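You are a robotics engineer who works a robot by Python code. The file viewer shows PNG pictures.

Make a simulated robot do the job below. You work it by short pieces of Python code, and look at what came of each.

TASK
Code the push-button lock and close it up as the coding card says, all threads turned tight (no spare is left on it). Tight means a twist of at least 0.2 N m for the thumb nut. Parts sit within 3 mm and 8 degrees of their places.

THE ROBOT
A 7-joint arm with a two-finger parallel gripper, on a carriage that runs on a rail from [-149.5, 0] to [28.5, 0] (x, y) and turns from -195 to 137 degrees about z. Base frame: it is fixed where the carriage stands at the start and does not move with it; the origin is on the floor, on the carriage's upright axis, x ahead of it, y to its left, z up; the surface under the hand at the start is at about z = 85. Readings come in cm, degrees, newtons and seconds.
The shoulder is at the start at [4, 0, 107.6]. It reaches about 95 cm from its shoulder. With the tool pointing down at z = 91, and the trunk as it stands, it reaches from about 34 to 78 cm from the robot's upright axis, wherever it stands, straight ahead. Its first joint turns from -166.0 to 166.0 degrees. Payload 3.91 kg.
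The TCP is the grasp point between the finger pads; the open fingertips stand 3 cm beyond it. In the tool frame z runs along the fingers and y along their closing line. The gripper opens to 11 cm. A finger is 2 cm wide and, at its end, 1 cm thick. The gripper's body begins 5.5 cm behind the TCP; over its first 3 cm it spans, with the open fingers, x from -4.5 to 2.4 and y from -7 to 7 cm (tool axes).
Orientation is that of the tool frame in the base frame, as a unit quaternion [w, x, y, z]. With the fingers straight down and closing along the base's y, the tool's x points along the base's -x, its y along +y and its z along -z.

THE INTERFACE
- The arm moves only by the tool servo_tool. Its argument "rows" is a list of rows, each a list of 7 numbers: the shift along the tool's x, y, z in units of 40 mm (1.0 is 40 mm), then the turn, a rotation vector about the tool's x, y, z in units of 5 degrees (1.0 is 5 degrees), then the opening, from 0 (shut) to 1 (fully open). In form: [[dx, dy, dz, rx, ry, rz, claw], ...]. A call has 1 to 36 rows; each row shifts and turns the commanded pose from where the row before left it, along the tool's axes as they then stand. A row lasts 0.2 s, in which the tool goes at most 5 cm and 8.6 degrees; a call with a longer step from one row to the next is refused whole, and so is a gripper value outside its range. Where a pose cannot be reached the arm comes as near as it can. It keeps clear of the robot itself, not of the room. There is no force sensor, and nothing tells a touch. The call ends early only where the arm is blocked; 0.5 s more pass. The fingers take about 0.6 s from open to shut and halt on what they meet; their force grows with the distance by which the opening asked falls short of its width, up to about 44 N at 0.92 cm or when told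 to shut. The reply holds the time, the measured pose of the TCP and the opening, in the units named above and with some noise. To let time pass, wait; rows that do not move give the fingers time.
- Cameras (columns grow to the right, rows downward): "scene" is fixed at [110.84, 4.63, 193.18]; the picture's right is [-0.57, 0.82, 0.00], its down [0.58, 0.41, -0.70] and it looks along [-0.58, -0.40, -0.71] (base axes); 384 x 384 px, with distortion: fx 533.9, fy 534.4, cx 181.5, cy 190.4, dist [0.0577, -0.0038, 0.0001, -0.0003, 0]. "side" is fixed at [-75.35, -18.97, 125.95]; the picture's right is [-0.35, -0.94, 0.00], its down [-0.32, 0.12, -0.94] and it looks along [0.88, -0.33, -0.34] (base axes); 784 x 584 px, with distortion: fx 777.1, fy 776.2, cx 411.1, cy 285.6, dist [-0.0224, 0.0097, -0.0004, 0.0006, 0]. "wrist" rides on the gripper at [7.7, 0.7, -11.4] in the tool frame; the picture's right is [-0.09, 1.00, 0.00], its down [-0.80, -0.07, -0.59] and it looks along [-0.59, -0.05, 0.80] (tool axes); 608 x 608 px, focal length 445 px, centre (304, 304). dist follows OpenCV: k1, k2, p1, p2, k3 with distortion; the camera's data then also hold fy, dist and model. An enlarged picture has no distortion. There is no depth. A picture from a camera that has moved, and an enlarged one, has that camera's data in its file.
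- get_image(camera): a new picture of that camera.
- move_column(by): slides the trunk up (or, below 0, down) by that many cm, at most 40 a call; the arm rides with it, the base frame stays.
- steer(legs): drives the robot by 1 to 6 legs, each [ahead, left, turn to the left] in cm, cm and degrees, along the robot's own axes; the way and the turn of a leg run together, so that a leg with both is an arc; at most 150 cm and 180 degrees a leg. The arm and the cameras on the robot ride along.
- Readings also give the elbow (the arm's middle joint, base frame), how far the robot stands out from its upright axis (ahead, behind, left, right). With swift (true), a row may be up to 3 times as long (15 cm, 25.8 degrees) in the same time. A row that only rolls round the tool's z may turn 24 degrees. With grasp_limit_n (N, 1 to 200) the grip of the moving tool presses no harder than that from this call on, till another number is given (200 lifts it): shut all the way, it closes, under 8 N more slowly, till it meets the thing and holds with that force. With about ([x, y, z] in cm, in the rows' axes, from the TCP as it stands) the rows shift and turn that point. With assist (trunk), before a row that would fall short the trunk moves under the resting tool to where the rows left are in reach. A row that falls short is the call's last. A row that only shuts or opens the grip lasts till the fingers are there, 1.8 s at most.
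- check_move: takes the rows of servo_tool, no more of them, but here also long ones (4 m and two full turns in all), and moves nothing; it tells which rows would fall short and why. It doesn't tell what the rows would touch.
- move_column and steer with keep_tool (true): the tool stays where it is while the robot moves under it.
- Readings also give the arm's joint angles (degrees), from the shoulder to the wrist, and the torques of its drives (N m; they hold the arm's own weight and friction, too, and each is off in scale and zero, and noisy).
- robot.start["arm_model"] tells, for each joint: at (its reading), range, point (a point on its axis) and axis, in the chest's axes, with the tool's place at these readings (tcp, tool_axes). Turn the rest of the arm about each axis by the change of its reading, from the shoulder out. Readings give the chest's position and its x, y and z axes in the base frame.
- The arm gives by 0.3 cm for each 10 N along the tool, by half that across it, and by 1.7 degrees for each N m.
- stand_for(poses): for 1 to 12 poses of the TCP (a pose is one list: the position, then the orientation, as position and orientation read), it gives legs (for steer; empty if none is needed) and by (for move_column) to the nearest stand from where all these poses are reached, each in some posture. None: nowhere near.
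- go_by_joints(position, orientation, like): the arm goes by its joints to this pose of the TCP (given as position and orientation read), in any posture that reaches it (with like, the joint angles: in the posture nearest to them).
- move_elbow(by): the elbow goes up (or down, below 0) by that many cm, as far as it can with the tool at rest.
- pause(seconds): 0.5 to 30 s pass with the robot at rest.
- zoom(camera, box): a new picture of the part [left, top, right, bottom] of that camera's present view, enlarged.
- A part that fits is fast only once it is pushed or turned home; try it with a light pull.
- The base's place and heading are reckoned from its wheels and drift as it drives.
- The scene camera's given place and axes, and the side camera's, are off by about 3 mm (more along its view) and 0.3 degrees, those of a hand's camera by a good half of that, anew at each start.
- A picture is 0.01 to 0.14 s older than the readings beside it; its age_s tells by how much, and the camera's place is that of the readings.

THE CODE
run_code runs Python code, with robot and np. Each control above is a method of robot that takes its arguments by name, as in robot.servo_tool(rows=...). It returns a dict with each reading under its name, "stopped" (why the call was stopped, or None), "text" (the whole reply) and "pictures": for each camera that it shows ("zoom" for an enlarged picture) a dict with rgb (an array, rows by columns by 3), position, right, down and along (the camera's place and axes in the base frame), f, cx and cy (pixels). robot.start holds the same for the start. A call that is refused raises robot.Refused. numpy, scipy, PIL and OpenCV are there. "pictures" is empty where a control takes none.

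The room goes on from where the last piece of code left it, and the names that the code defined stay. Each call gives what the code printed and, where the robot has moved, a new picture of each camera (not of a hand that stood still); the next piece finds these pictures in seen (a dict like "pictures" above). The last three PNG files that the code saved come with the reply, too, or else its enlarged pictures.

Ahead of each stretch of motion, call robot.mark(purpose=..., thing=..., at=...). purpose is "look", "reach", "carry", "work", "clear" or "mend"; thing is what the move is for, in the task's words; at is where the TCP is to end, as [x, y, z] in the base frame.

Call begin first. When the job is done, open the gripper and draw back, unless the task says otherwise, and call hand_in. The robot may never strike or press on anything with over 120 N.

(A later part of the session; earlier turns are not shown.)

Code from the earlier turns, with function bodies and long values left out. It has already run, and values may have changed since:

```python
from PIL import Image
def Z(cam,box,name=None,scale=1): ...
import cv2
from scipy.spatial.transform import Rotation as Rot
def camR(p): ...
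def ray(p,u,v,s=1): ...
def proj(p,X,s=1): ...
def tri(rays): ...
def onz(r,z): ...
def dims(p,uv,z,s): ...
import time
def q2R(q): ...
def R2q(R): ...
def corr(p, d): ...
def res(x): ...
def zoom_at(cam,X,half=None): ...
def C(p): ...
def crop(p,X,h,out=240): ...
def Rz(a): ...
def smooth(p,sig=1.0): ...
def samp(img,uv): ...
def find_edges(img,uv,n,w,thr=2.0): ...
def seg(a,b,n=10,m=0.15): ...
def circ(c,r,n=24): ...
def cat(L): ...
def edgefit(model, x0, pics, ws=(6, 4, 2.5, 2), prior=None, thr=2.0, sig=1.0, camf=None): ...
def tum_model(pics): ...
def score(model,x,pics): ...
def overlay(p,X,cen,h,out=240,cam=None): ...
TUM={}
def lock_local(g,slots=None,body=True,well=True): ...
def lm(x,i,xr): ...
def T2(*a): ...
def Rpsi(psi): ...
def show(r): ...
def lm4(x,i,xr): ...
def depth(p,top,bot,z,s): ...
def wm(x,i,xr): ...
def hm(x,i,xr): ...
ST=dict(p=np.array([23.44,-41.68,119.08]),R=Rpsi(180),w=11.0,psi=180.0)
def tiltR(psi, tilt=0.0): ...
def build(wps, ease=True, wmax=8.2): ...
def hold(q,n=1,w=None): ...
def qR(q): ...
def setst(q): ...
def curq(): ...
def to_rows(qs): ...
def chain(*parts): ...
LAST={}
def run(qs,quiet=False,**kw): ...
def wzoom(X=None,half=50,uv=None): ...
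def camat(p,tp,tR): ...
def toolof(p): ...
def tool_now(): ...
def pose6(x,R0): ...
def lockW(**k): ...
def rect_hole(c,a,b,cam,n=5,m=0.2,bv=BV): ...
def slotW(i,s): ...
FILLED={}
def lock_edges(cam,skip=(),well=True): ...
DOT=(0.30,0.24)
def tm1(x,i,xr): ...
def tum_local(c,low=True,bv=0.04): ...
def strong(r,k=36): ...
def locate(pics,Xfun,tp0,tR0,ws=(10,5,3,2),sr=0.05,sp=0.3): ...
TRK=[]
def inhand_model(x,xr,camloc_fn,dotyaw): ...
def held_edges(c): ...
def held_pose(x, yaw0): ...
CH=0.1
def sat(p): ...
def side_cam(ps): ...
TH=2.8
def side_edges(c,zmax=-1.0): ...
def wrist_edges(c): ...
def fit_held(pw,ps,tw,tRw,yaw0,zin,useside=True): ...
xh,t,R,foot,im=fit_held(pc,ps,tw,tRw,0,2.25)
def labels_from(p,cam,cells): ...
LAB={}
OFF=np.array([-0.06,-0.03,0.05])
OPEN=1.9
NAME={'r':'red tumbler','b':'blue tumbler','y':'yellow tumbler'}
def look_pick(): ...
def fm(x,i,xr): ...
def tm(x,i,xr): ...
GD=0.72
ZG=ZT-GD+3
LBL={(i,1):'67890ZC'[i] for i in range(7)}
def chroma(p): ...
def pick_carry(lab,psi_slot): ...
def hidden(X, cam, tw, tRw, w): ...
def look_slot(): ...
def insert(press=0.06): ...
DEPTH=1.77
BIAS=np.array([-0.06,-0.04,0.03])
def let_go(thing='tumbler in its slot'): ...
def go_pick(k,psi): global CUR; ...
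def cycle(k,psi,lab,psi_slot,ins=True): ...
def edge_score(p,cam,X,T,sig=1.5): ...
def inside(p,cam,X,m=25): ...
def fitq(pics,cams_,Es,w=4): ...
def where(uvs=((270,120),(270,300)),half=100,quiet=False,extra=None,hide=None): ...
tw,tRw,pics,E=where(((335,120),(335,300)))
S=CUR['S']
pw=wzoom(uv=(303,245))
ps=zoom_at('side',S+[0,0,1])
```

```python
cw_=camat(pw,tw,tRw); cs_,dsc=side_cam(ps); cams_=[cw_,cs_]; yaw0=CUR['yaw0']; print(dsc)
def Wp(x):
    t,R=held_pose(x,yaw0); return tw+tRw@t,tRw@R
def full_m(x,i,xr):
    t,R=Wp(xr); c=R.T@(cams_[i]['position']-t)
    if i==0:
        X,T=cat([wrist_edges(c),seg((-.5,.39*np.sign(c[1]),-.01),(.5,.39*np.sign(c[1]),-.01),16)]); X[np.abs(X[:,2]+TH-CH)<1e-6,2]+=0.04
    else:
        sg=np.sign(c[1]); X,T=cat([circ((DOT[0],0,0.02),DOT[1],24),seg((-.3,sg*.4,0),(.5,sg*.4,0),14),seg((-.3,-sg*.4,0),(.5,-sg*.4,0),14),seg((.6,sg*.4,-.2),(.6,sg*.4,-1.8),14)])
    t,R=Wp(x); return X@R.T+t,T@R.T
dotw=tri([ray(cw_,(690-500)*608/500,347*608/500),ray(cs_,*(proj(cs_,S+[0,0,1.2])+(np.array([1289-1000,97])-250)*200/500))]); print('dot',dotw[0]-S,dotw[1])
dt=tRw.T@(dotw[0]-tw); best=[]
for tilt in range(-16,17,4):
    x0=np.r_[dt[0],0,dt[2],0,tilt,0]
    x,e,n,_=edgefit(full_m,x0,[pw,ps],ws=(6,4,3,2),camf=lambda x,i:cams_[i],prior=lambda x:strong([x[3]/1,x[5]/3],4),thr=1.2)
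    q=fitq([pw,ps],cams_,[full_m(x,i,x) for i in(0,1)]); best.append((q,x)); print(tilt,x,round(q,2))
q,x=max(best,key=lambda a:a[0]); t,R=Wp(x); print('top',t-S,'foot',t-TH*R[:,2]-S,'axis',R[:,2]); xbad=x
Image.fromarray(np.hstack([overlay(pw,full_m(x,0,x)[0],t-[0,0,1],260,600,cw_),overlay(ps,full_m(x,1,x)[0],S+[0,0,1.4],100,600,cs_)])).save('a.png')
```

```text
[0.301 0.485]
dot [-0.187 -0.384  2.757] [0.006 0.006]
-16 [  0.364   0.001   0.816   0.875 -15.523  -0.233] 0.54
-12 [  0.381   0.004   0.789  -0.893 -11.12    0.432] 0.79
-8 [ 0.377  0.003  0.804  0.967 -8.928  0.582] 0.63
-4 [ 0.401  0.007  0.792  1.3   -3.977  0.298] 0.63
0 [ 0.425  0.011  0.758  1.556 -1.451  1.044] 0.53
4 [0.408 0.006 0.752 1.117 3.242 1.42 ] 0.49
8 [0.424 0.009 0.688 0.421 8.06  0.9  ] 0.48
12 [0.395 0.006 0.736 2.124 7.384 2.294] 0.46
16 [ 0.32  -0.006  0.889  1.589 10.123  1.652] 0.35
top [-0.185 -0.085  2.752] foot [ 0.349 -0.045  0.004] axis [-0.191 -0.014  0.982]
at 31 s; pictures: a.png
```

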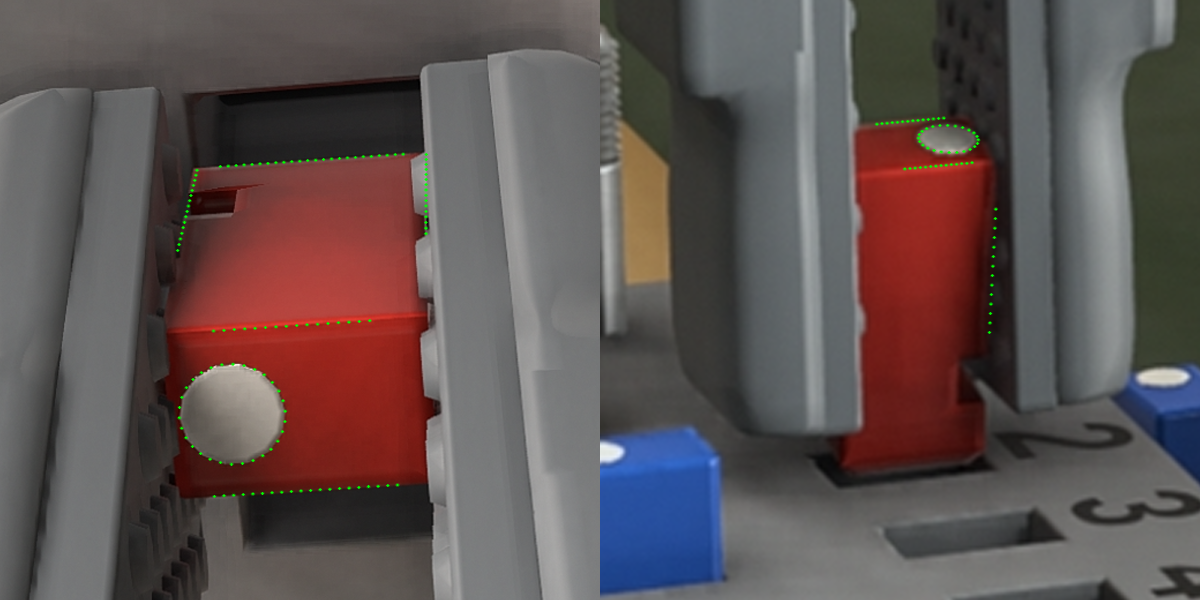

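```python
t_h,R_h=held_pose(xbad,yaw0); foot_t=t_h-TH*R_h[:,2]; print(foot_t)
e=[0,11.0,0]; Rn=Rpsi(ST['psi'])@Rot.from_rotvec(e,degrees=True).as_matrix()
goal=S+[0,0,0.4]-Rn@foot_t+np.array([-0.09,-0.04,0.03])
robot.mark(purpose='mend',thing='red tumbler caught on the rim of slot 2',at=[float(v) for v in goal])
r=run(chain([dict(p=ST['p']+[0,0,0.85],v=0.6,r=0.15),dict(p=goal,e=e,v=0.35)]))
def relook():
    global tw,tRw,cams_,xbad,t,R,foot
    tw,tRw,pics,E=where(((335,150),(335,300))); pw=wzoom(uv=(303,245)); ps=zoom_at('side',S+[0,0,1])
    cams_=[camat(pw,tw,tRw),side_cam(ps)[0]]
    x,e,n,_=edgefit(full_m,xbad,[pw,ps],ws=(8,5,3,2),camf=lambda x,i:cams_[i],prior=lambda x:strong([x[3]/0.5,x[5]/3],4),thr=1.2)
    q=fitq([pw,ps],cams_,[full_m(x,i,x) for i in(0,1)]); t,R=Wp(x); foot=t-TH*R[:,2]; xbad=x
    print(x,q,'top',t-S,'foot',foot-S,'axis',R[:,2],'yaw',np.degrees(np.arctan2(R[1,0],R[0,0])),'lowest tip',min((tw+tRw@[a,0,3])[2] for a in(1,-1))-S[2])
    Image.fromarray(np.hstack([overlay(pics[0],E[0],S+tRw@[1.8,0,0],300,500,camat(pics[0],tw,tRw)),overlay(pw,full_m(x,0,x)[0],t-[0,0,1],260,500,cams_[0]),overlay(ps,full_m(x,1,x)[0],S+[0,0,1.4],100,500,cams_[1])])).save('a.png')
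relook()
```

```text
[-0.159  0.045  3.536]
t=32.3 rows=4 pos=[28.43, -49.0, 94.76] err=[-0.054  0.014  0.061] rot=[0.136 0.022 0.334] w=1.12 stopped=None
   J [102.7, 30.5, 16.4, 108.1, -27.0, 46.3, -68.9] tq [-0.62, -16.94, 0.61, -6.11, -0.18, 0.18, -0.13] chest z 107.66
tool [ 28.617 -49.007  94.628] cmd-true [-0.132 -0.007  0.071] cam-true [-0.25   0.09   0.075] read-true [-0.187  0.007  0.132] dr [-0.003  0.008 -0.044] inliers 0.88
[  0.379   0.002   0.786  -0.809 -11.147   0.355] 0.7819148936170213 top [ 0.04  -0.077  3.159] foot [ 0.055 -0.032  0.36 ] axis [-0.005 -0.016  1.   ] yaw -90.27354828201523 lowest tip 0.7255785595688167
at 32 s; pictures: scene, wrist, side, a.png
```

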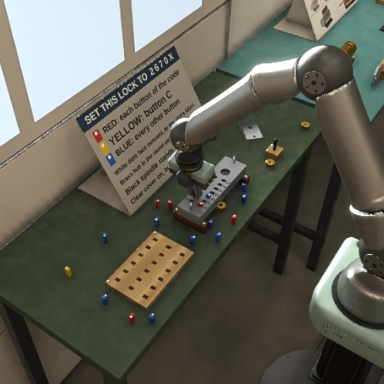

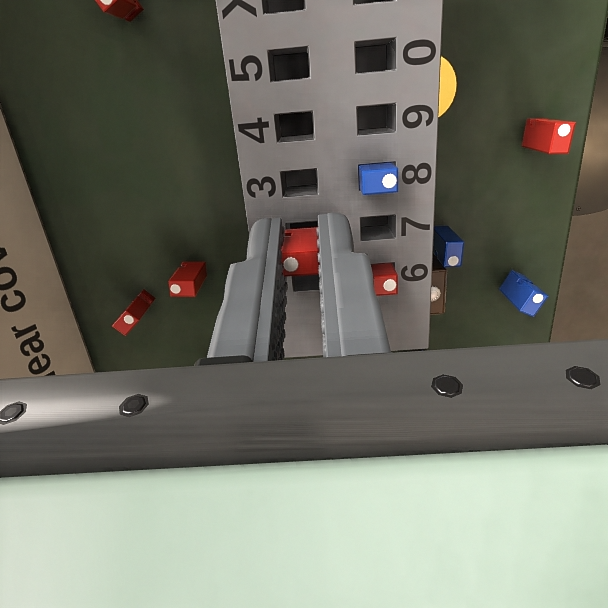

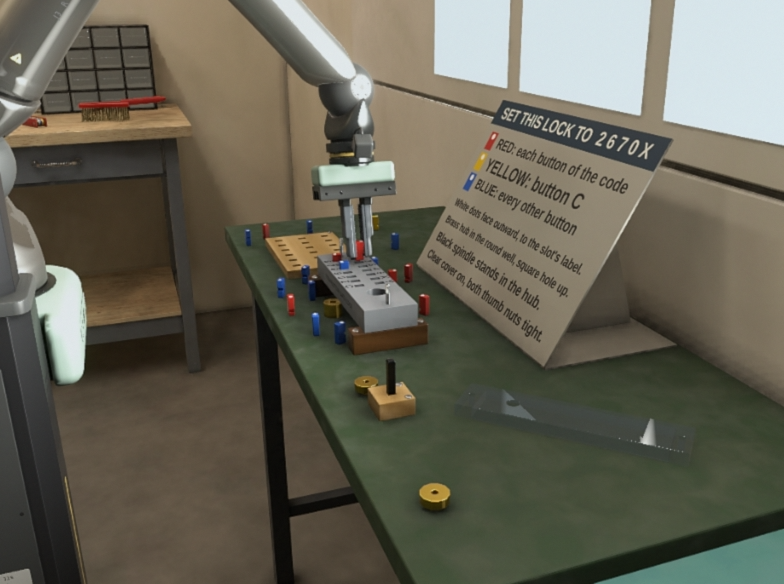

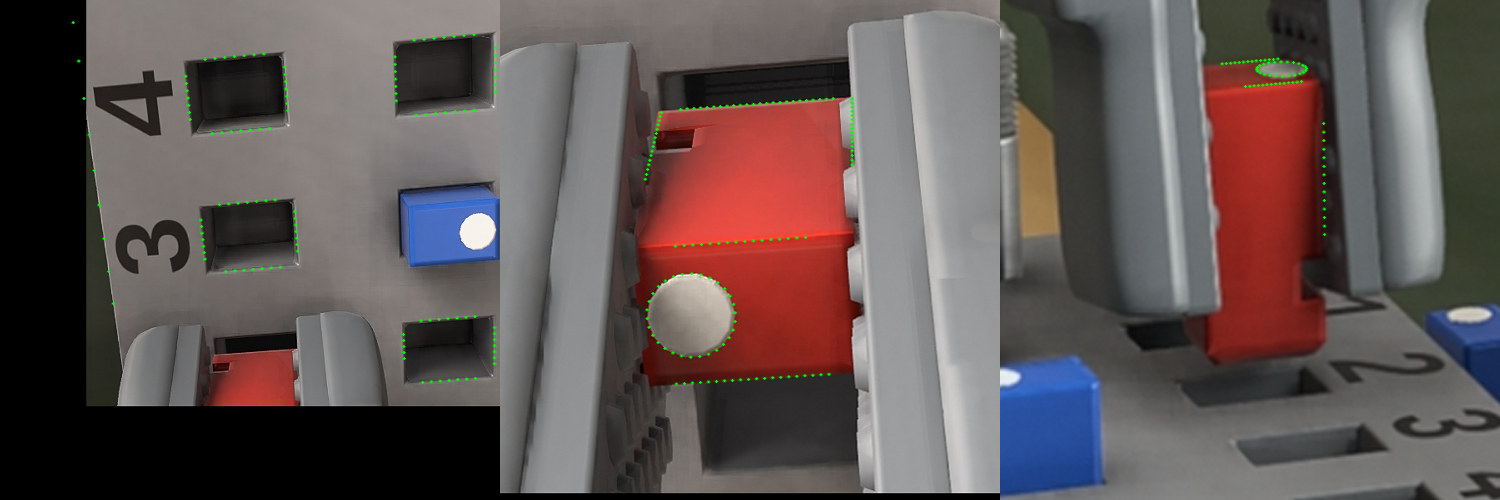

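```python
a=curq(); qs=[]
for f,z in((1,0.1),(1,0.3),(1,0.5),(1,0.68)):
    q=a.copy(); q[:2]+=f*np.array([-0.05,0.06]); q[2]-=z; q[3]+=0.25; qs.append(q)
r=run(qs); relook()
```

```text
t=33.3 rows=4 pos=[28.46, -48.89, 93.92] err=[ 0.026  0.064 -0.099] rot=[ 0.125 -0.103 -0.03 ] w=1.12 stopped=None
   J [102.5, 31.0, 16.1, 108.4, -27.3, 45.4, -68.6] tq [-0.88, -16.22, 0.23, -6.18, -0.28, -0.01, -0.04] chest z 107.66
tool [ 28.591 -48.922  93.998] cmd-true [-0.156 -0.032  0.021] cam-true [-0.222 -0.074  0.183] read-true [-0.131  0.032 -0.078] dr [-0.004  0.006  0.008] inliers 0.86
[  0.379   0.001   0.788  -0.837 -11.159   0.234] 0.6968085106382979 top [0.015 0.007 2.527] foot [ 0.034  0.05  -0.273] axis [-0.007 -0.015  1.   ] yaw -90.21393377290156 lowest tip 0.09574155966610931
at 33 s; pictures: scene, wrist, side, a.png
```

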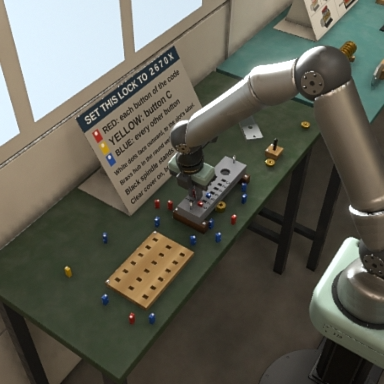

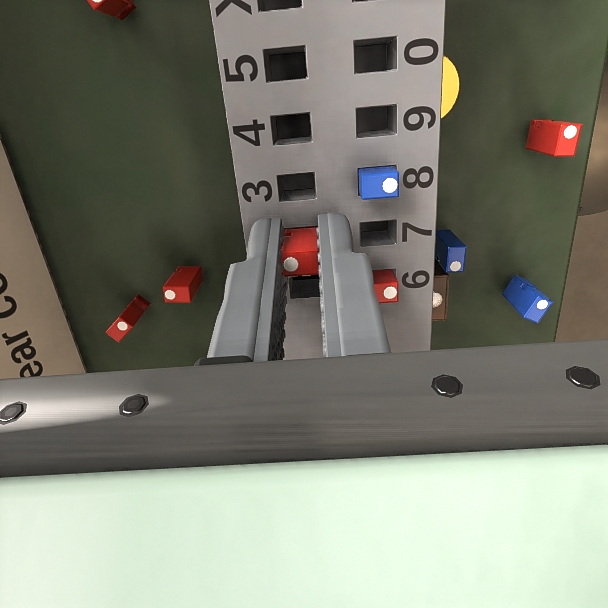

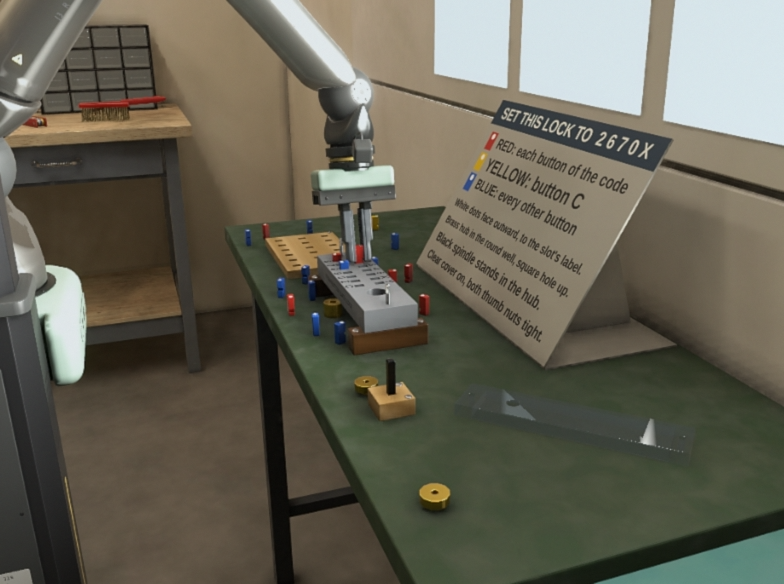

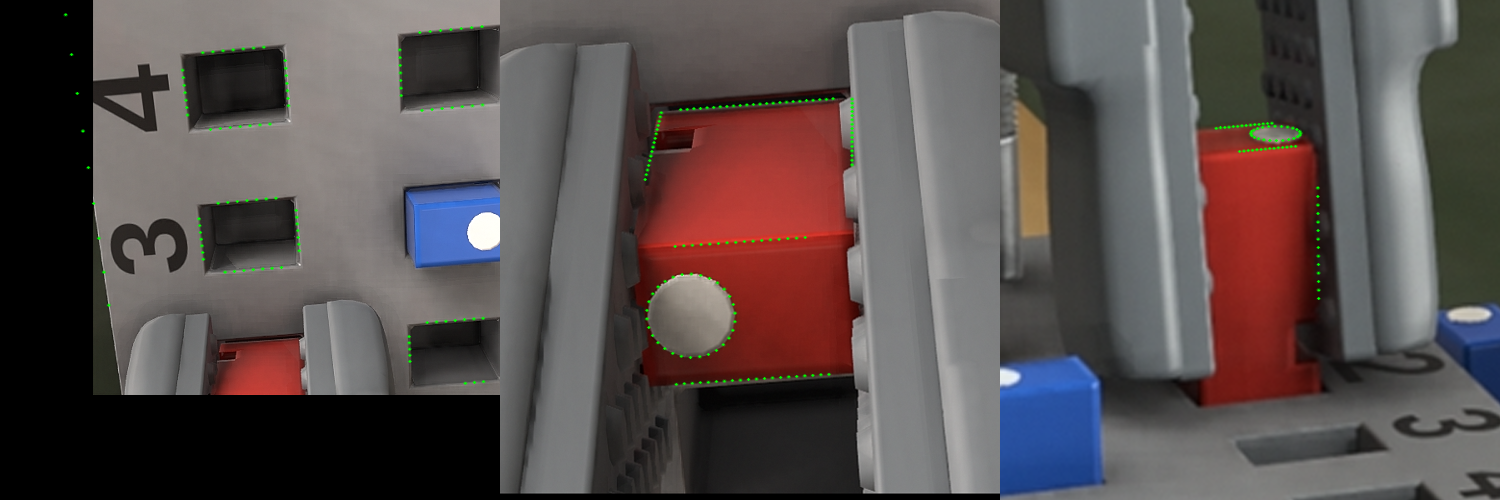

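```python
r=run(chain(('hold',1,1.6),('hold',1,1.6)))
pw=wzoom(uv=(303,235)); ps=zoom_at('side',S+[0,0,1])
Image.fromarray(np.hstack([pw['rgb'][:585],overlay(ps,np.array([S+[a,b,1.02] for a in(.4,-.4) for b in(.6,-.6)]),S+[0,0,1],100,585)])).save('a.png')
```

```text
t=35.0 rows=2 pos=[28.46, -48.89, 93.91] err=[ 0.026  0.064 -0.109] rot=[ 0.136 -0.103  0.084] w=1.73 stopped=None
   J [102.5, 31.0, 16.1, 108.4, -27.3, 45.4, -68.6] tq [-0.53, -17.09, 0.56, -6.34, -0.29, 0.09, -0.06] chest z 107.66
at 35 s; pictures: scene, wrist, side, a.png
```

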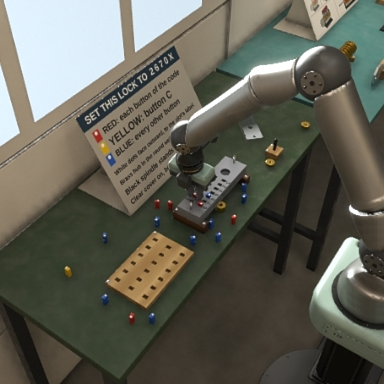

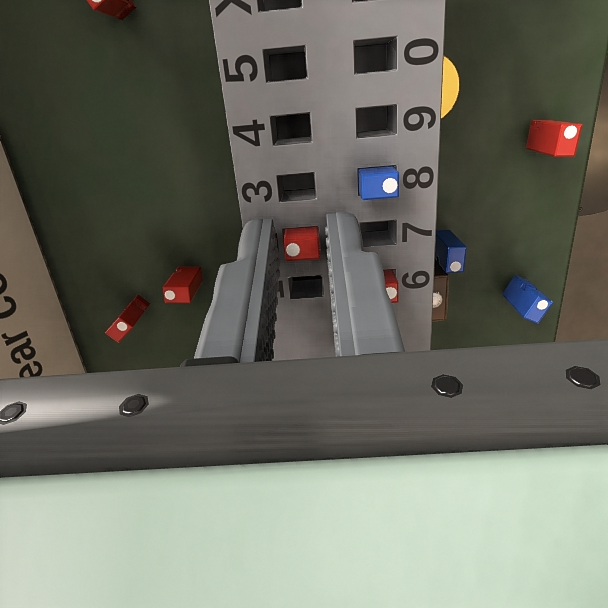

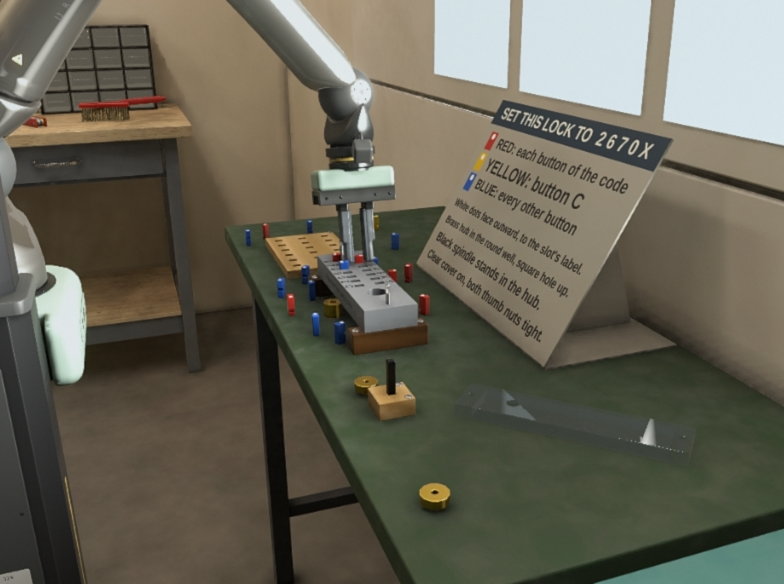

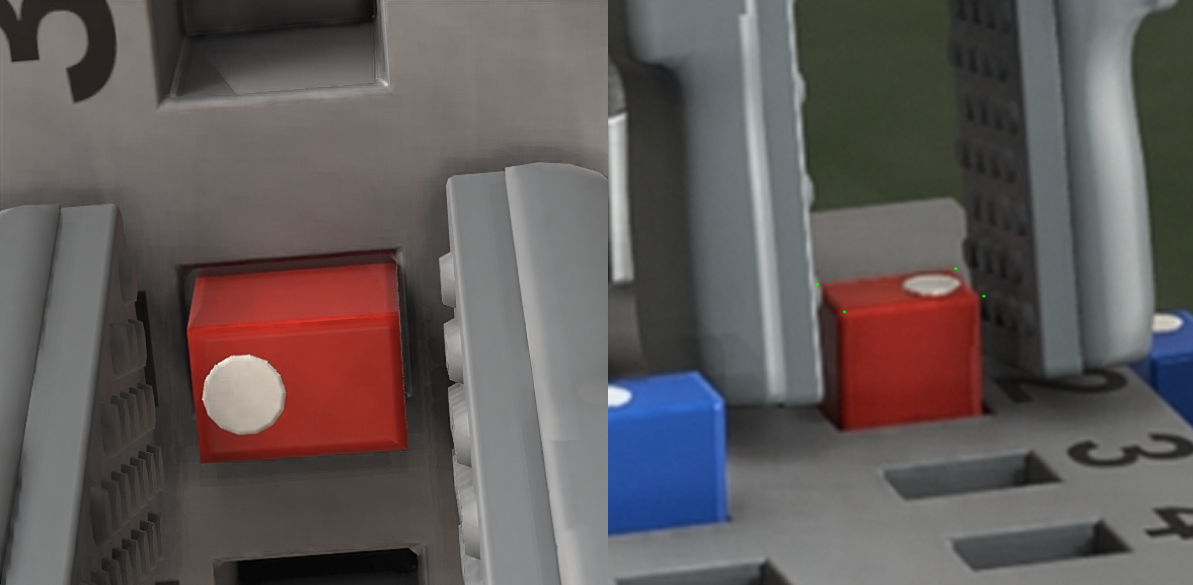

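```python
FILLED[1,-1]='r_a'
tw,tRw,pics,E=where(((335,150),(335,300)))
p=wzoom(uv=(250,125),half=100); labels_from(p,camat(p,tw,tRw),[(2,-1),(3,-1),(4,-1)])
for kk in [(1,1),(0,-1)]: pass
def go_pick(k,psi):
    global CUR
    T=TUM[k][:3]+BIAS; a=ST['p'].copy()
    if ST['w']==0: let_go()
    CUR=dict(k=k,psi=psi)
    robot.mark(purpose='reach',thing=NAME[k[0]],at=[float(T[0]),float(T[1]),ZG])
    qs=chain([dict(p=np.r_[a[:2],98.0],v=1.8,r=2.2),dict(p=np.r_[T[:2],98.0],psi=psi,e=[0,0,0],w=OPEN,v=3.8,r=2.5),dict(p=np.r_[T[:2],ZG+1.5],v=2.0)])
    c=robot.check_move(rows=to_rows(qs))['text']; assert 'every row' in c,c
    return run(qs,quiet=True)
def UV(): return ((270,120),(270,300)) if (CUR['slot'][1]>0)==(CUR['psi_slot']>90) else ((335,120),(335,300))
def dot_check():
    tw,tRw,pics,E=where(UV()); pw=wzoom(uv=(303,235)); cw_=camat(pw,np.zeros(3),np.eye(3)); xh=CUR['xh']
    def m(x,i,xr):
        t,R=held_pose(np.r_[x[0],x[1],xh[2:]],CUR['yaw0']); X,T=circ((DOT[0],0,0.02),DOT[1],30); return X@R.T+t,T@R.T
    x,e,n,_=edgefit(m,xh[:2],[chroma(pw)],ws=(10,5,3),camf=lambda x,i:cw_)
    t,R=held_pose(xh,CUR['yaw0']); top=tw+tRw@t; foot=tw+tRw@(t-TH*R[:,2]); S=CUR['S']
    print('  dot moved',x-xh[:2],round(e,2),'foot-slot',foot-S,'top-slot',top-S)
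    CUR['im2']=overlay(pw,m(x,0,x)[0],[0,0,3],260,400,cw_)
    return np.abs(x-xh[:2]).max()<0.05 and e<1.0,top,foot,tw
def insert(press=0.0):
    S=CUR['S']; d=S-CUR['foot']; h=-d[2]; psi=ST['psi']-CUR['yaw']; lab=LBL[CUR['slot']]
    assert np.hypot(*d[:2])<0.35 and h>0.15 and abs(CUR['yaw'])<5 and CUR['q']>0.62
    robot.mark(purpose='carry',thing=NAME[CUR['k'][0]]+' into slot '+lab,at=[float(v) for v in S+[0,0,3.2]])
    a=curq(); qs=[]
    for f,z in((1,0.3*h),(1,0.8*h),(1,h+0.28)):
        q=a.copy(); q[:2]+=f*d[:2]; q[2]-=z; q[3]+=f*(psi-a[3]); qs.append(q)
    run(qs,quiet=True); ok,top,foot,tw=dot_check()
    if not(ok and foot[2]-S[2]<-0.13 and np.abs((foot-S)[:2]).max()<0.13): print('check at the mouth failed',LAST['r']['joint torques']); return False
    d=S-0.5*(top+foot); dz=min(foot[2]-S[2]+DEPTH+press,tw[2]-3-S[2]-0.08)
    a=curq(); qs=[]
    for z in(0.3,0.7,1):
        q=a.copy(); q[:2]+=0.6*d[:2]; q[2]-=z*dz; qs.append(q)
    run(qs,quiet=True); ok,top,foot,tw=dot_check(); ok=ok and abs(top[2]-S[2]-1.05)<0.2
    if ok: FILLED[CUR['slot']]=CUR['k']
    return ok
def cycle(k,psi,lab,psi_slot,ins=True,name='a.png'):
    go_pick(k,psi); im0=look_pick(); Image.fromarray(im0).save(name)
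    d=CUR['x'][:2]-CUR['tp'][:2]; assert np.hypot(*d)<0.4 and abs(CUR['dpsi'])<5
    pick_carry(lab,psi_slot); im=look_slot(); im=np.hstack([cv2.resize(im0,(400,400)),im]); Image.fromarray(im).save(name)
    assert np.abs(CUR['axis'][:2]).max()<0.04
    if ins: ok=insert(); print(lab,'seated',ok); assert ok
cycle('b_c',93.0,'1',180.0,ins=False)
```

```text
tool [ 28.588 -48.918  93.972] cmd-true [-0.153 -0.036  0.048] cam-true [-0.219 -0.086  0.189] read-true [-0.128  0.028 -0.062] dr [-0.005  0.005  0.006] inliers 0.82
b_c vs map [-0.238  0.047 -0.019 -1.263] in tool [-0.146 -0.099  3.751] dpsi -1.52 res 0.64 146
grip 1.13 zin 2.2876119232725074
t=44.5 rows=18 pos=[29.97, -48.91, 96.08] err=[ 0.074  0.058 -0.218] rot=[0.115 0.115 0.   ] w=1.13 stopped=None
   J [109.8, 29.2, 22.0, 107.7, -14.9, 46.1, -79.8] tq [-0.96, -15.91, 0.86, -6.16, -0.17, -0.05, 0.0] chest z 107.66
tool [ 30.079 -48.859  96.142] cmd-true [-0.182 -0.109  0.156] cam-true [-0.195  0.146  0.097] read-true [-0.109 -0.051 -0.062] dr [ 0.006  0.012 -0.025] inliers 0.89
in hand [0.094 0.007 2.194 0.684 0.14  0.32 ] res 0.31 173 | foot-slot [0.023 0.046 0.379] axis [0.002 0.011 1.   ] yaw err -0.35
at 45 s; pictures: scene, wrist, side, a.png
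```

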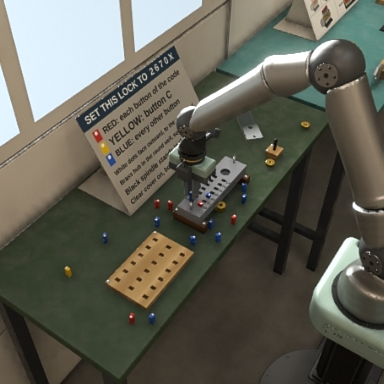

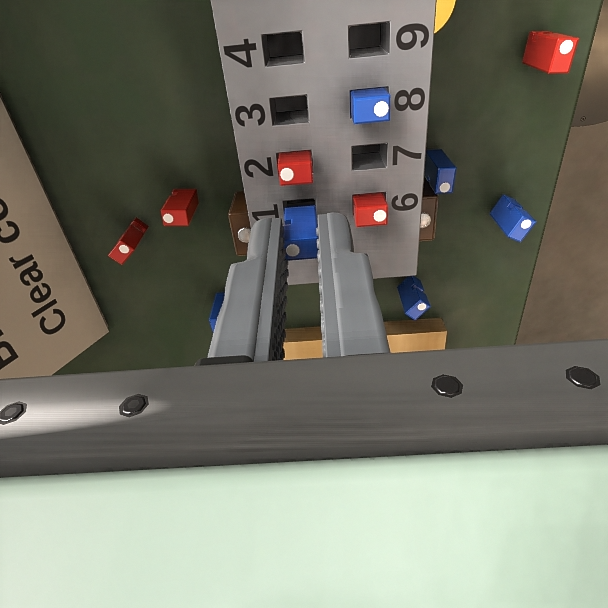

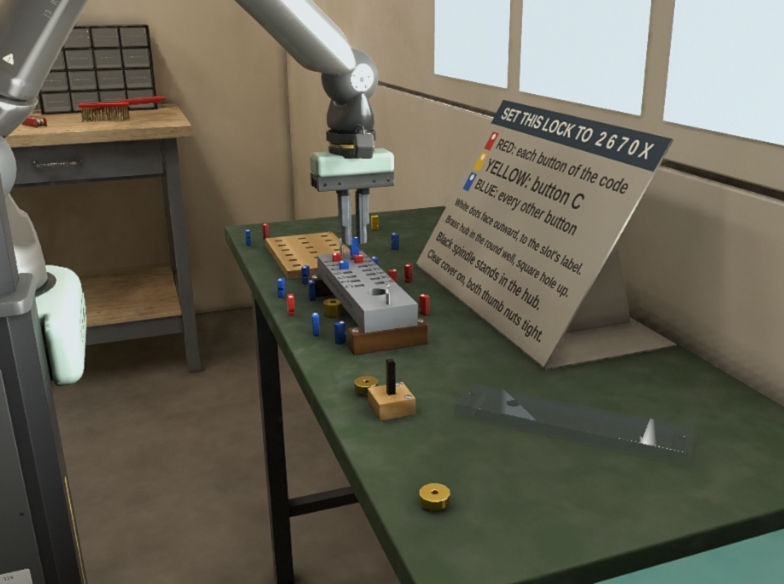

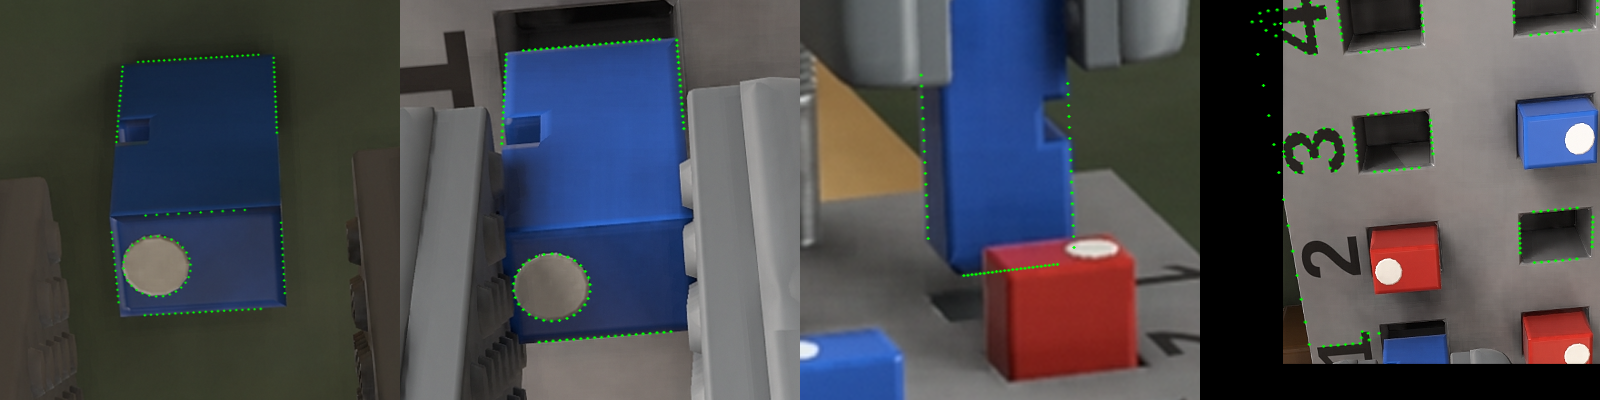

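```python
for kk in[(3,-1),(0,-1)]: LAB.pop(kk,None)
ok=insert(); print(ok); assert ok
BIAS=np.array([-0.12,-0.06,0.06]); OFF=np.array([-0.13,-0.02,0.08])
cycle('b_d',92.5,'3',180.0,ins=False)
```

```text
tool [ 30.029 -48.925  95.544] cmd-true [-0.155 -0.089  0.095] cam-true [-0.254 -0.046  0.056] read-true [-0.089  0.025  0.056] dr [-0.011  0.01   0.026] inliers 0.89
  dot moved [ 0.003 -0.001] 0.31 foot-slot [-0.019 -0.021 -0.219] top-slot [-0.018  0.011  2.581]
tool [ 30.036 -48.89   94.015] cmd-true [-0.151 -0.121  0.072] cam-true [-0.112 -0.052  0.099] read-true [-0.086  0.08  -0.015] dr [ 0.003 -0.004 -0.059] inliers 0.88
  dot moved [ 0.004 -0.002] 0.29 foot-slot [-0.021  0.018 -1.747] top-slot [-0.015  0.047  1.053]
True
b_d vs map [ 0.094  0.006  0.013 -1.157] in tool [-0.007  0.117  3.65 ] dpsi -0.82 res 0.52 143
grip 1.12 zin 2.2689180159542417
t=56.9 rows=18 pos=[25.9, -49.0, 96.22] err=[-0.136 -0.012 -0.108] rot=[0.229 0.229 0.   ] w=1.12 stopped=None
   J [112.6, 29.2, 19.7, 106.7, -13.3, 46.5, -85.8] tq [-0.82, -16.97, 0.52, -6.29, -0.14, -0.12, -0.04] chest z 107.63
tool [ 26.076 -48.969  96.28 ] cmd-true [-0.04  -0.019  0.048] cam-true [-0.202 -0.042  0.025] read-true [-0.176 -0.031 -0.06 ] dr [-0.008  0.03  -0.026] inliers 0.84
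in hand [ 0.01  -0.001  2.177 -1.047  0.07   0.32 ] res 0.28 174 | foot-slot [-0.089  0.015  0.535] axis [ 0.    -0.019  1.   ] yaw err -0.31
at 57 s; pictures: scene, wrist, side, a.png
```

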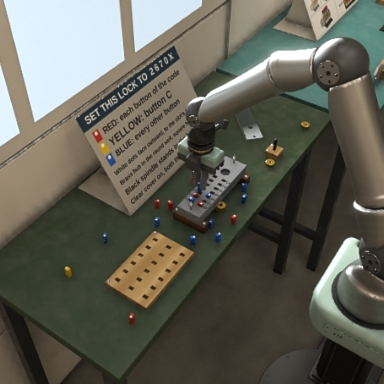

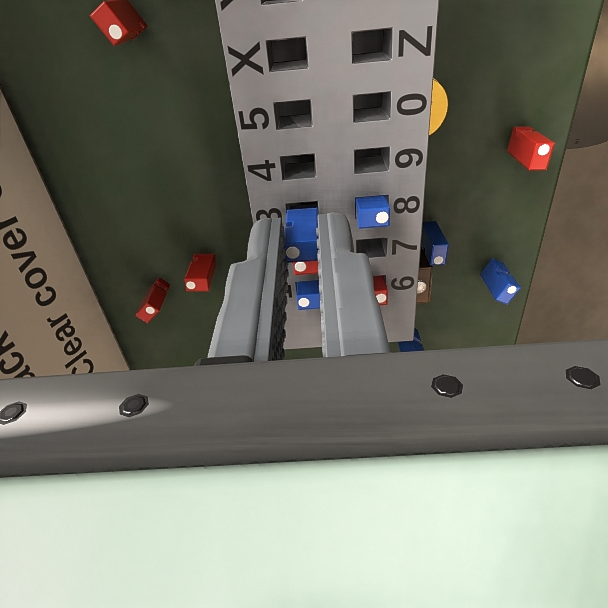

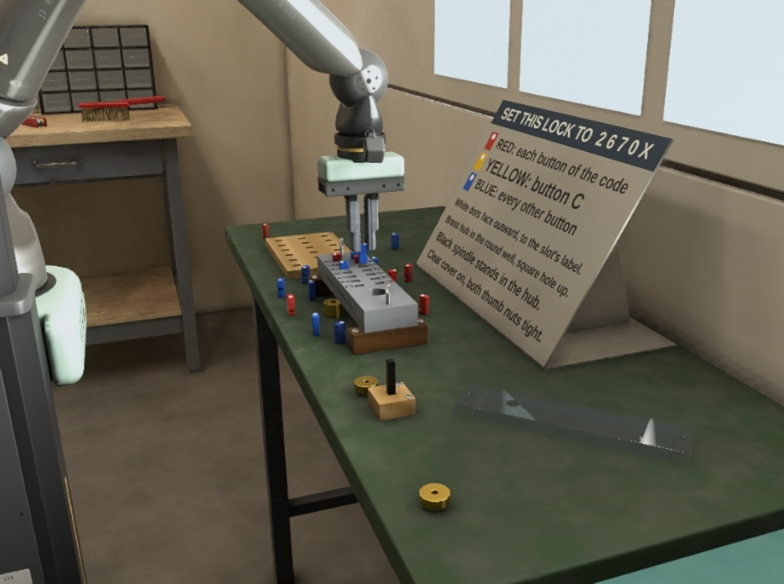

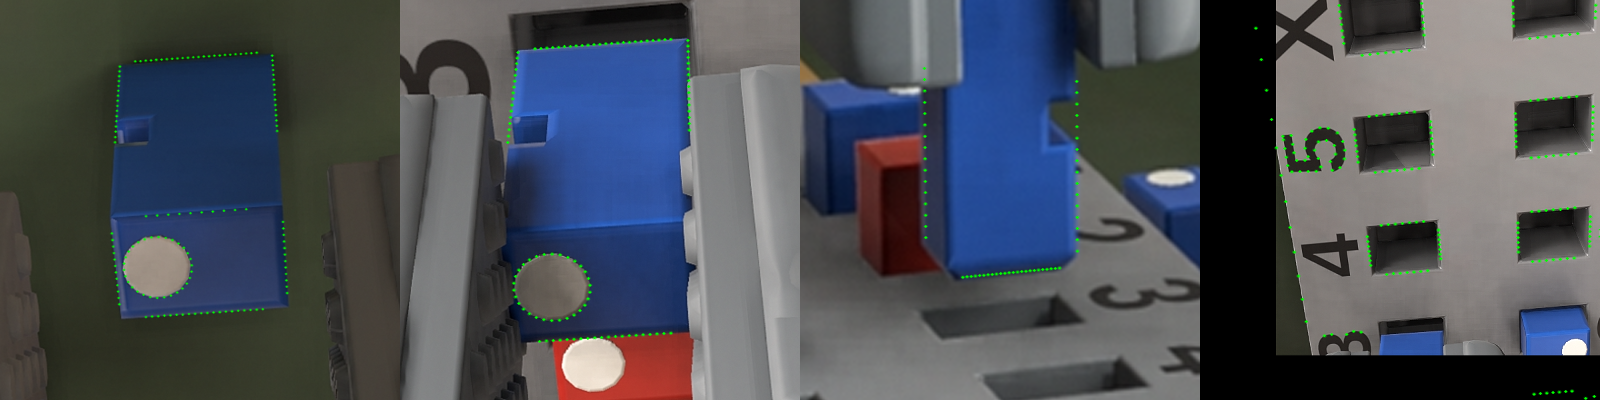

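```python
ok=insert(); print(ok); assert ok
ZT=87.82; ZG=ZT-GD+3
cycle('r_g',120.0,'7',180.0,ins=False)
```

```text
tool [ 26.126 -48.978  95.394] cmd-true [-0.001 -0.024  0.12 ] cam-true [-0.263 -0.017  0.185] read-true [0.014 0.118 0.036] dr [-0.017  0.023 -0.01 ] inliers 0.88
  dot moved [ 0.001 -0.   ] 0.28 foot-slot [-0.019 -0.026 -0.352] top-slot [-0.029 -0.063  2.448]
tool [ 26.184 -48.964  93.997] cmd-true [-0.044 -0.012  0.098] cam-true [-0.252 -0.036  0.115] read-true [-0.054  0.104  0.013] dr [-0.01   0.017 -0.016] inliers 0.77
  dot moved [0.001 0.001] 0.36 foot-slot [ 0.034 -0.021 -1.748] top-slot [ 0.026 -0.053  1.052]
True
r_g vs map [0.424 0.362 0.    5.561] in tool [-0.101  0.756  3.633] dpsi 5.59 res 0.02 22
Traceback (most recent call last):
  File "code40", line 4, in <module>
    cycle('r_g',120.0,'7',180.0,ins=False)
    ~~~~~^^^^^^^^^^^^^^^^^^^^^^^^^^^^^^^^^
  File "code38", line 43, in cycle
    d=CUR['x'][:2]-CUR['tp'][:2]; assert np.hypot(*d)<0.4 and abs(CUR['dpsi'])<5
                                         ^^^^^^^^^^^^^^^^^^^^^^^^^^^^^^^^^^^^^^^
AssertionError
at 62 s; pictures: scene, wrist, side, a.png
```

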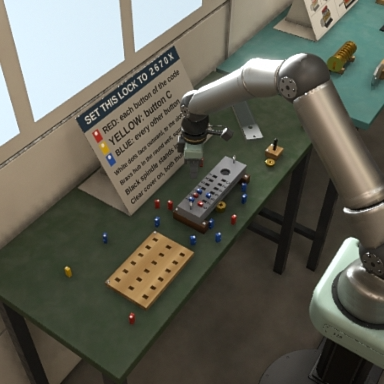

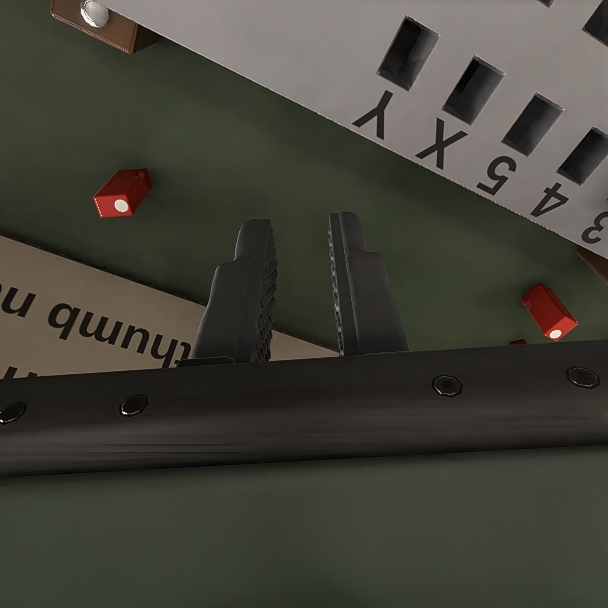

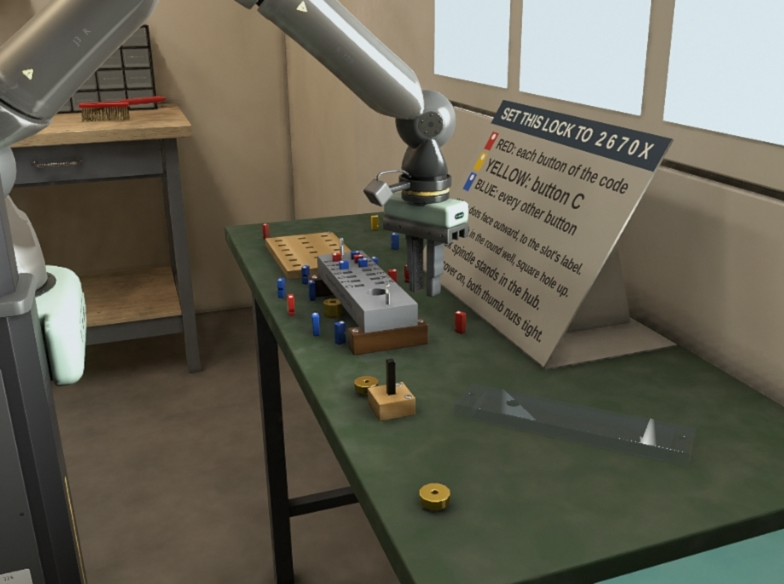

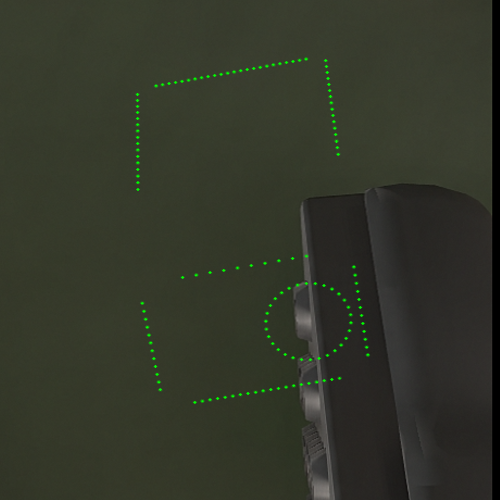

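```python
print(LAST['r']['position'],LAST['r']['joint torques'])
def survey(k,D=None,cams=('scene','side'),search=False):
    x0=TUM[k].copy()
    if D is not None: x0[:3]=D
    pics=[zoom_at(c,x0[:3]-[0,0,1.3]) for c in cams]; m=tum_model(pics)
    if search: x0=max([np.r_[D-DOT[0]*Rz(a)[:,0],a] for a in range(-180,180,4)],key=lambda x:score(m,x,pics))
    x,e,n,_=edgefit(m,x0,pics,ws=(4,3,2,2)); q=fitq(pics,[C(p) for p in pics],[m(x,i,x) for i in range(len(pics))],3)
    return x,q,pics,m
pw=dict(robot.get_image(camera='wrist')['pictures']['wrist']); pw['cam']='wrist'
D=onz(ray(C(pw),121,205),87.82+OFF[2])-OFF; print(D)
pw=wzoom(uv=(121,195)); ps=zoom_at('side',D-[0,0,1.3]); psc=zoom_at('scene',D-[0,0,1.3])
tw,tRw,_,E=where(((450,100),(510,130)))
cams_=[camat(pw,tw,tRw),C(ps)]; D=onz(ray(cams_[0],*(proj(C(pw),D+OFF))),87.82)
def m(x,i,xr):
    X,T=tum_local(Rz(xr[3]).T@(cams_[i]['position']-xr[:3])); R=Rz(x[3]); return X@R.T+x[:3],T@R.T
x0=max([np.r_[D-DOT[0]*Rz(a)[:,0],a] for a in range(-180,180,3)],key=lambda x:sum(edge_score(p,cams_[i],*m(x,i,x)).mean() for i,p in enumerate((pw,ps))))
x,e,n,_=edgefit(m,x0,[pw,ps],ws=(8,5,3,2),camf=lambda x,i:cams_[i]); print('r_g now',x,e,'was',TUM['r_g'])
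Image.fromarray(np.hstack([overlay(pw,m(x,0,x)[0],x[:3]-[0,0,1],230,500,cams_[0]),overlay(ps,m(x,1,x)[0],x[:3]-[0,0,1],100,500)])).save('a.png'); xg=x
for k in['y','b_a','b_b','r_b','r_c','r_d','b_e','b_f','b_g','r_f','b_h','b_i']:
    xx,q,_,_=survey(k,cams=('scene',) if k in('b_b','r_c','r_b','b_g') else('scene','side')); print(k,(xx-TUM[k]).round(2),round(q,2))
```

```text
[18.78, -55.7, 91.38] [-0.07, -21.39, -0.15, -6.76, -0.07, -0.04, -0.17]
[ 12.57  -57.325  87.82 ]
tool [ 18.87  -55.627  91.474] cmd-true [ 0.189 -0.076  0.126] cam-true [-0.107  0.042  0.059] read-true [-0.09  -0.073 -0.094] dr [0.006 0.005 0.01 ] inliers 0.71
r_g now [ 12.277 -57.623  87.701  27.388] 0.2522576279719022 was [ 19.179 -55.644  87.794  30.333]
y [0.01 0.   0.01 0.38] 0.85
b_a [-0.01  0.   -0.   -0.58] 0.91
b_b [-0.92 -0.74 -1.32  0.92] 0.93
r_b [ 1.58  1.29  2.14 -4.45] 0.93
r_c [-1.7  -1.26 -2.26  0.52] 0.92
r_d [-0.   -0.    0.    0.56] 0.9
b_e [ 0.01  0.   -0.    0.54] 0.88
b_f [0.   0.   0.   0.65] 0.92
b_g [-2.23 -1.29 -2.9   0.91] 0.96
r_f [-0.    0.   -0.01 -0.08] 0.9
b_h [-0.   -0.   -0.    0.12] 0.91
b_i [ 0.    0.   -0.   -0.49] 0.93
at 62 s; pictures: a.png
```

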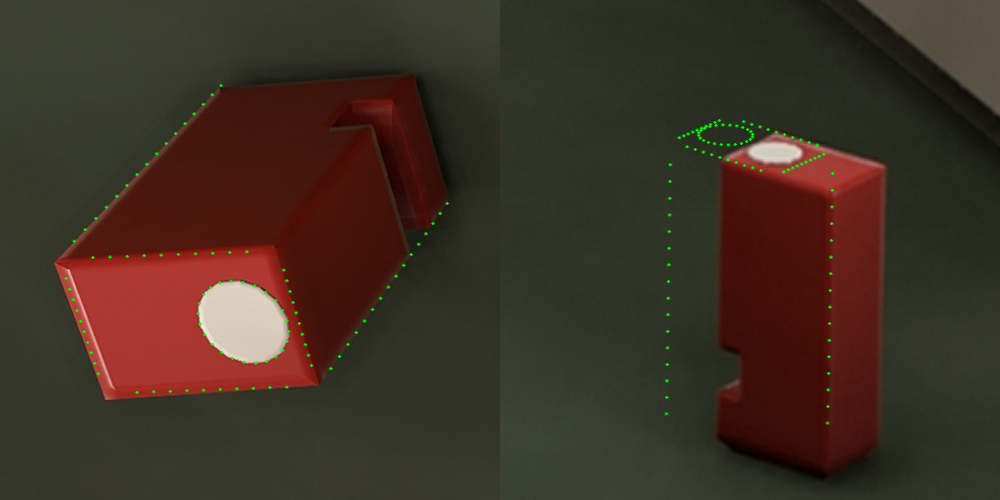

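```python
tiles=[]
for it in range(3):
    pw=wzoom(uv=(121,195)); ps=zoom_at('side',xg[:3]-[0,0,1.3]); psc=zoom_at('scene',xg[:3]-[0,0,1.3])
    print(pw['position'],pw['age_s'],ps['age_s'])
    cams_=[camat(pw,tw,tRw),C(ps),C(psc)]
    tiles.append(np.hstack([overlay(p,m(xg,i,xg)[0],xg[:3]-[0,0,1],h,330,cams_[i]) for i,(p,h) in enumerate(((pw,280),(ps,130),(psc,100)))]))
    time.sleep(1)
Image.fromarray(np.vstack(tiles)).save('a.png')
```

```text
[ 15.45 -48.65 102.83] 0.045 0.018
[ 15.45 -48.65 102.83] 0.045 0.018
[ 15.45 -48.65 102.83] 0.045 0.018
at 62 s; pictures: a.png
```

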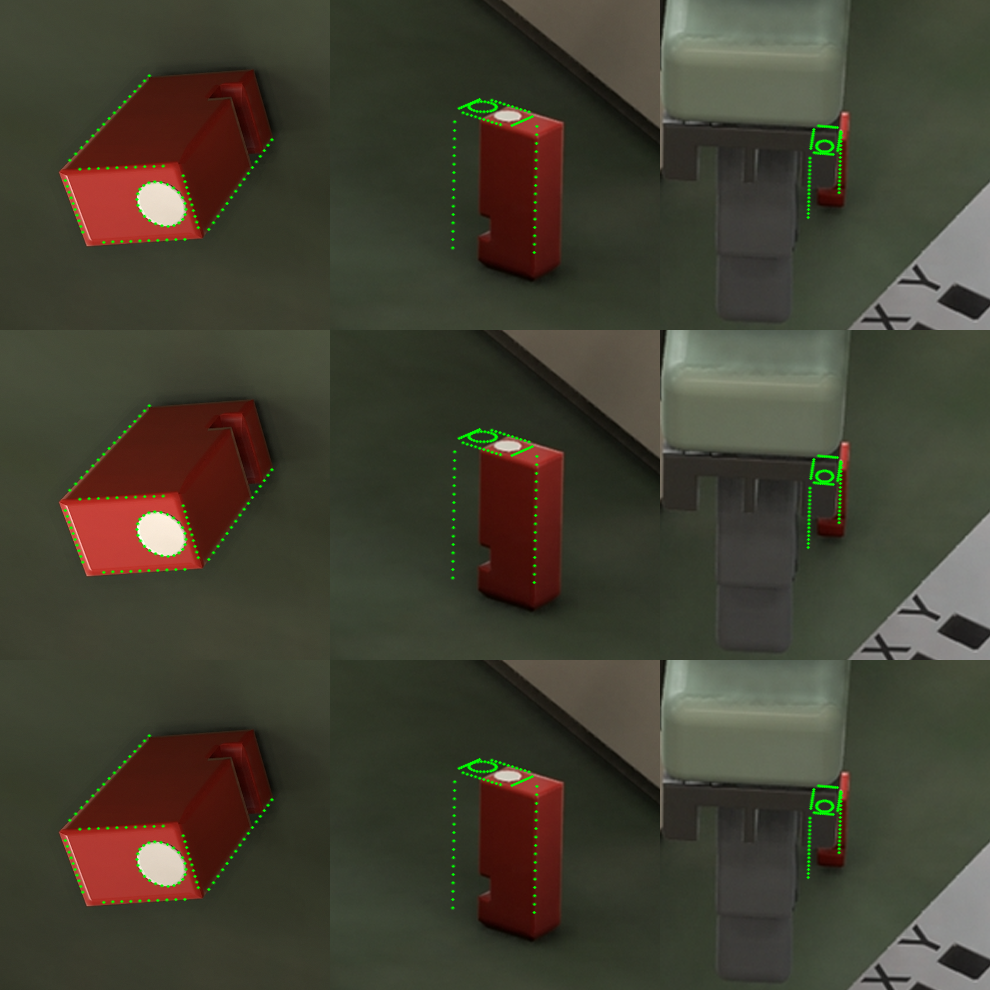

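```python
r=robot.pause(seconds=1.0); LAST['r']=r; show(r)
ps=zoom_at('side',xg[:3]-[0,0,1.3]); Image.fromarray(ps['rgb']).save('a.png')
```

```text
t 63.4 pos [18.79, -55.72, 91.42] q [0.001, 0.498, 0.867, 0.001] w 1.92 stopped None
  J [106.4, 41.7, 4.3, 90.8, -3.7, 47.6, -40.9] tq [-0.66, -20.49, -0.38, -6.81, -0.01, 0.05, -0.1] chest [28.01, 0.03, 107.63]
at 63 s; pictures: scene, wrist, side, a.png
```

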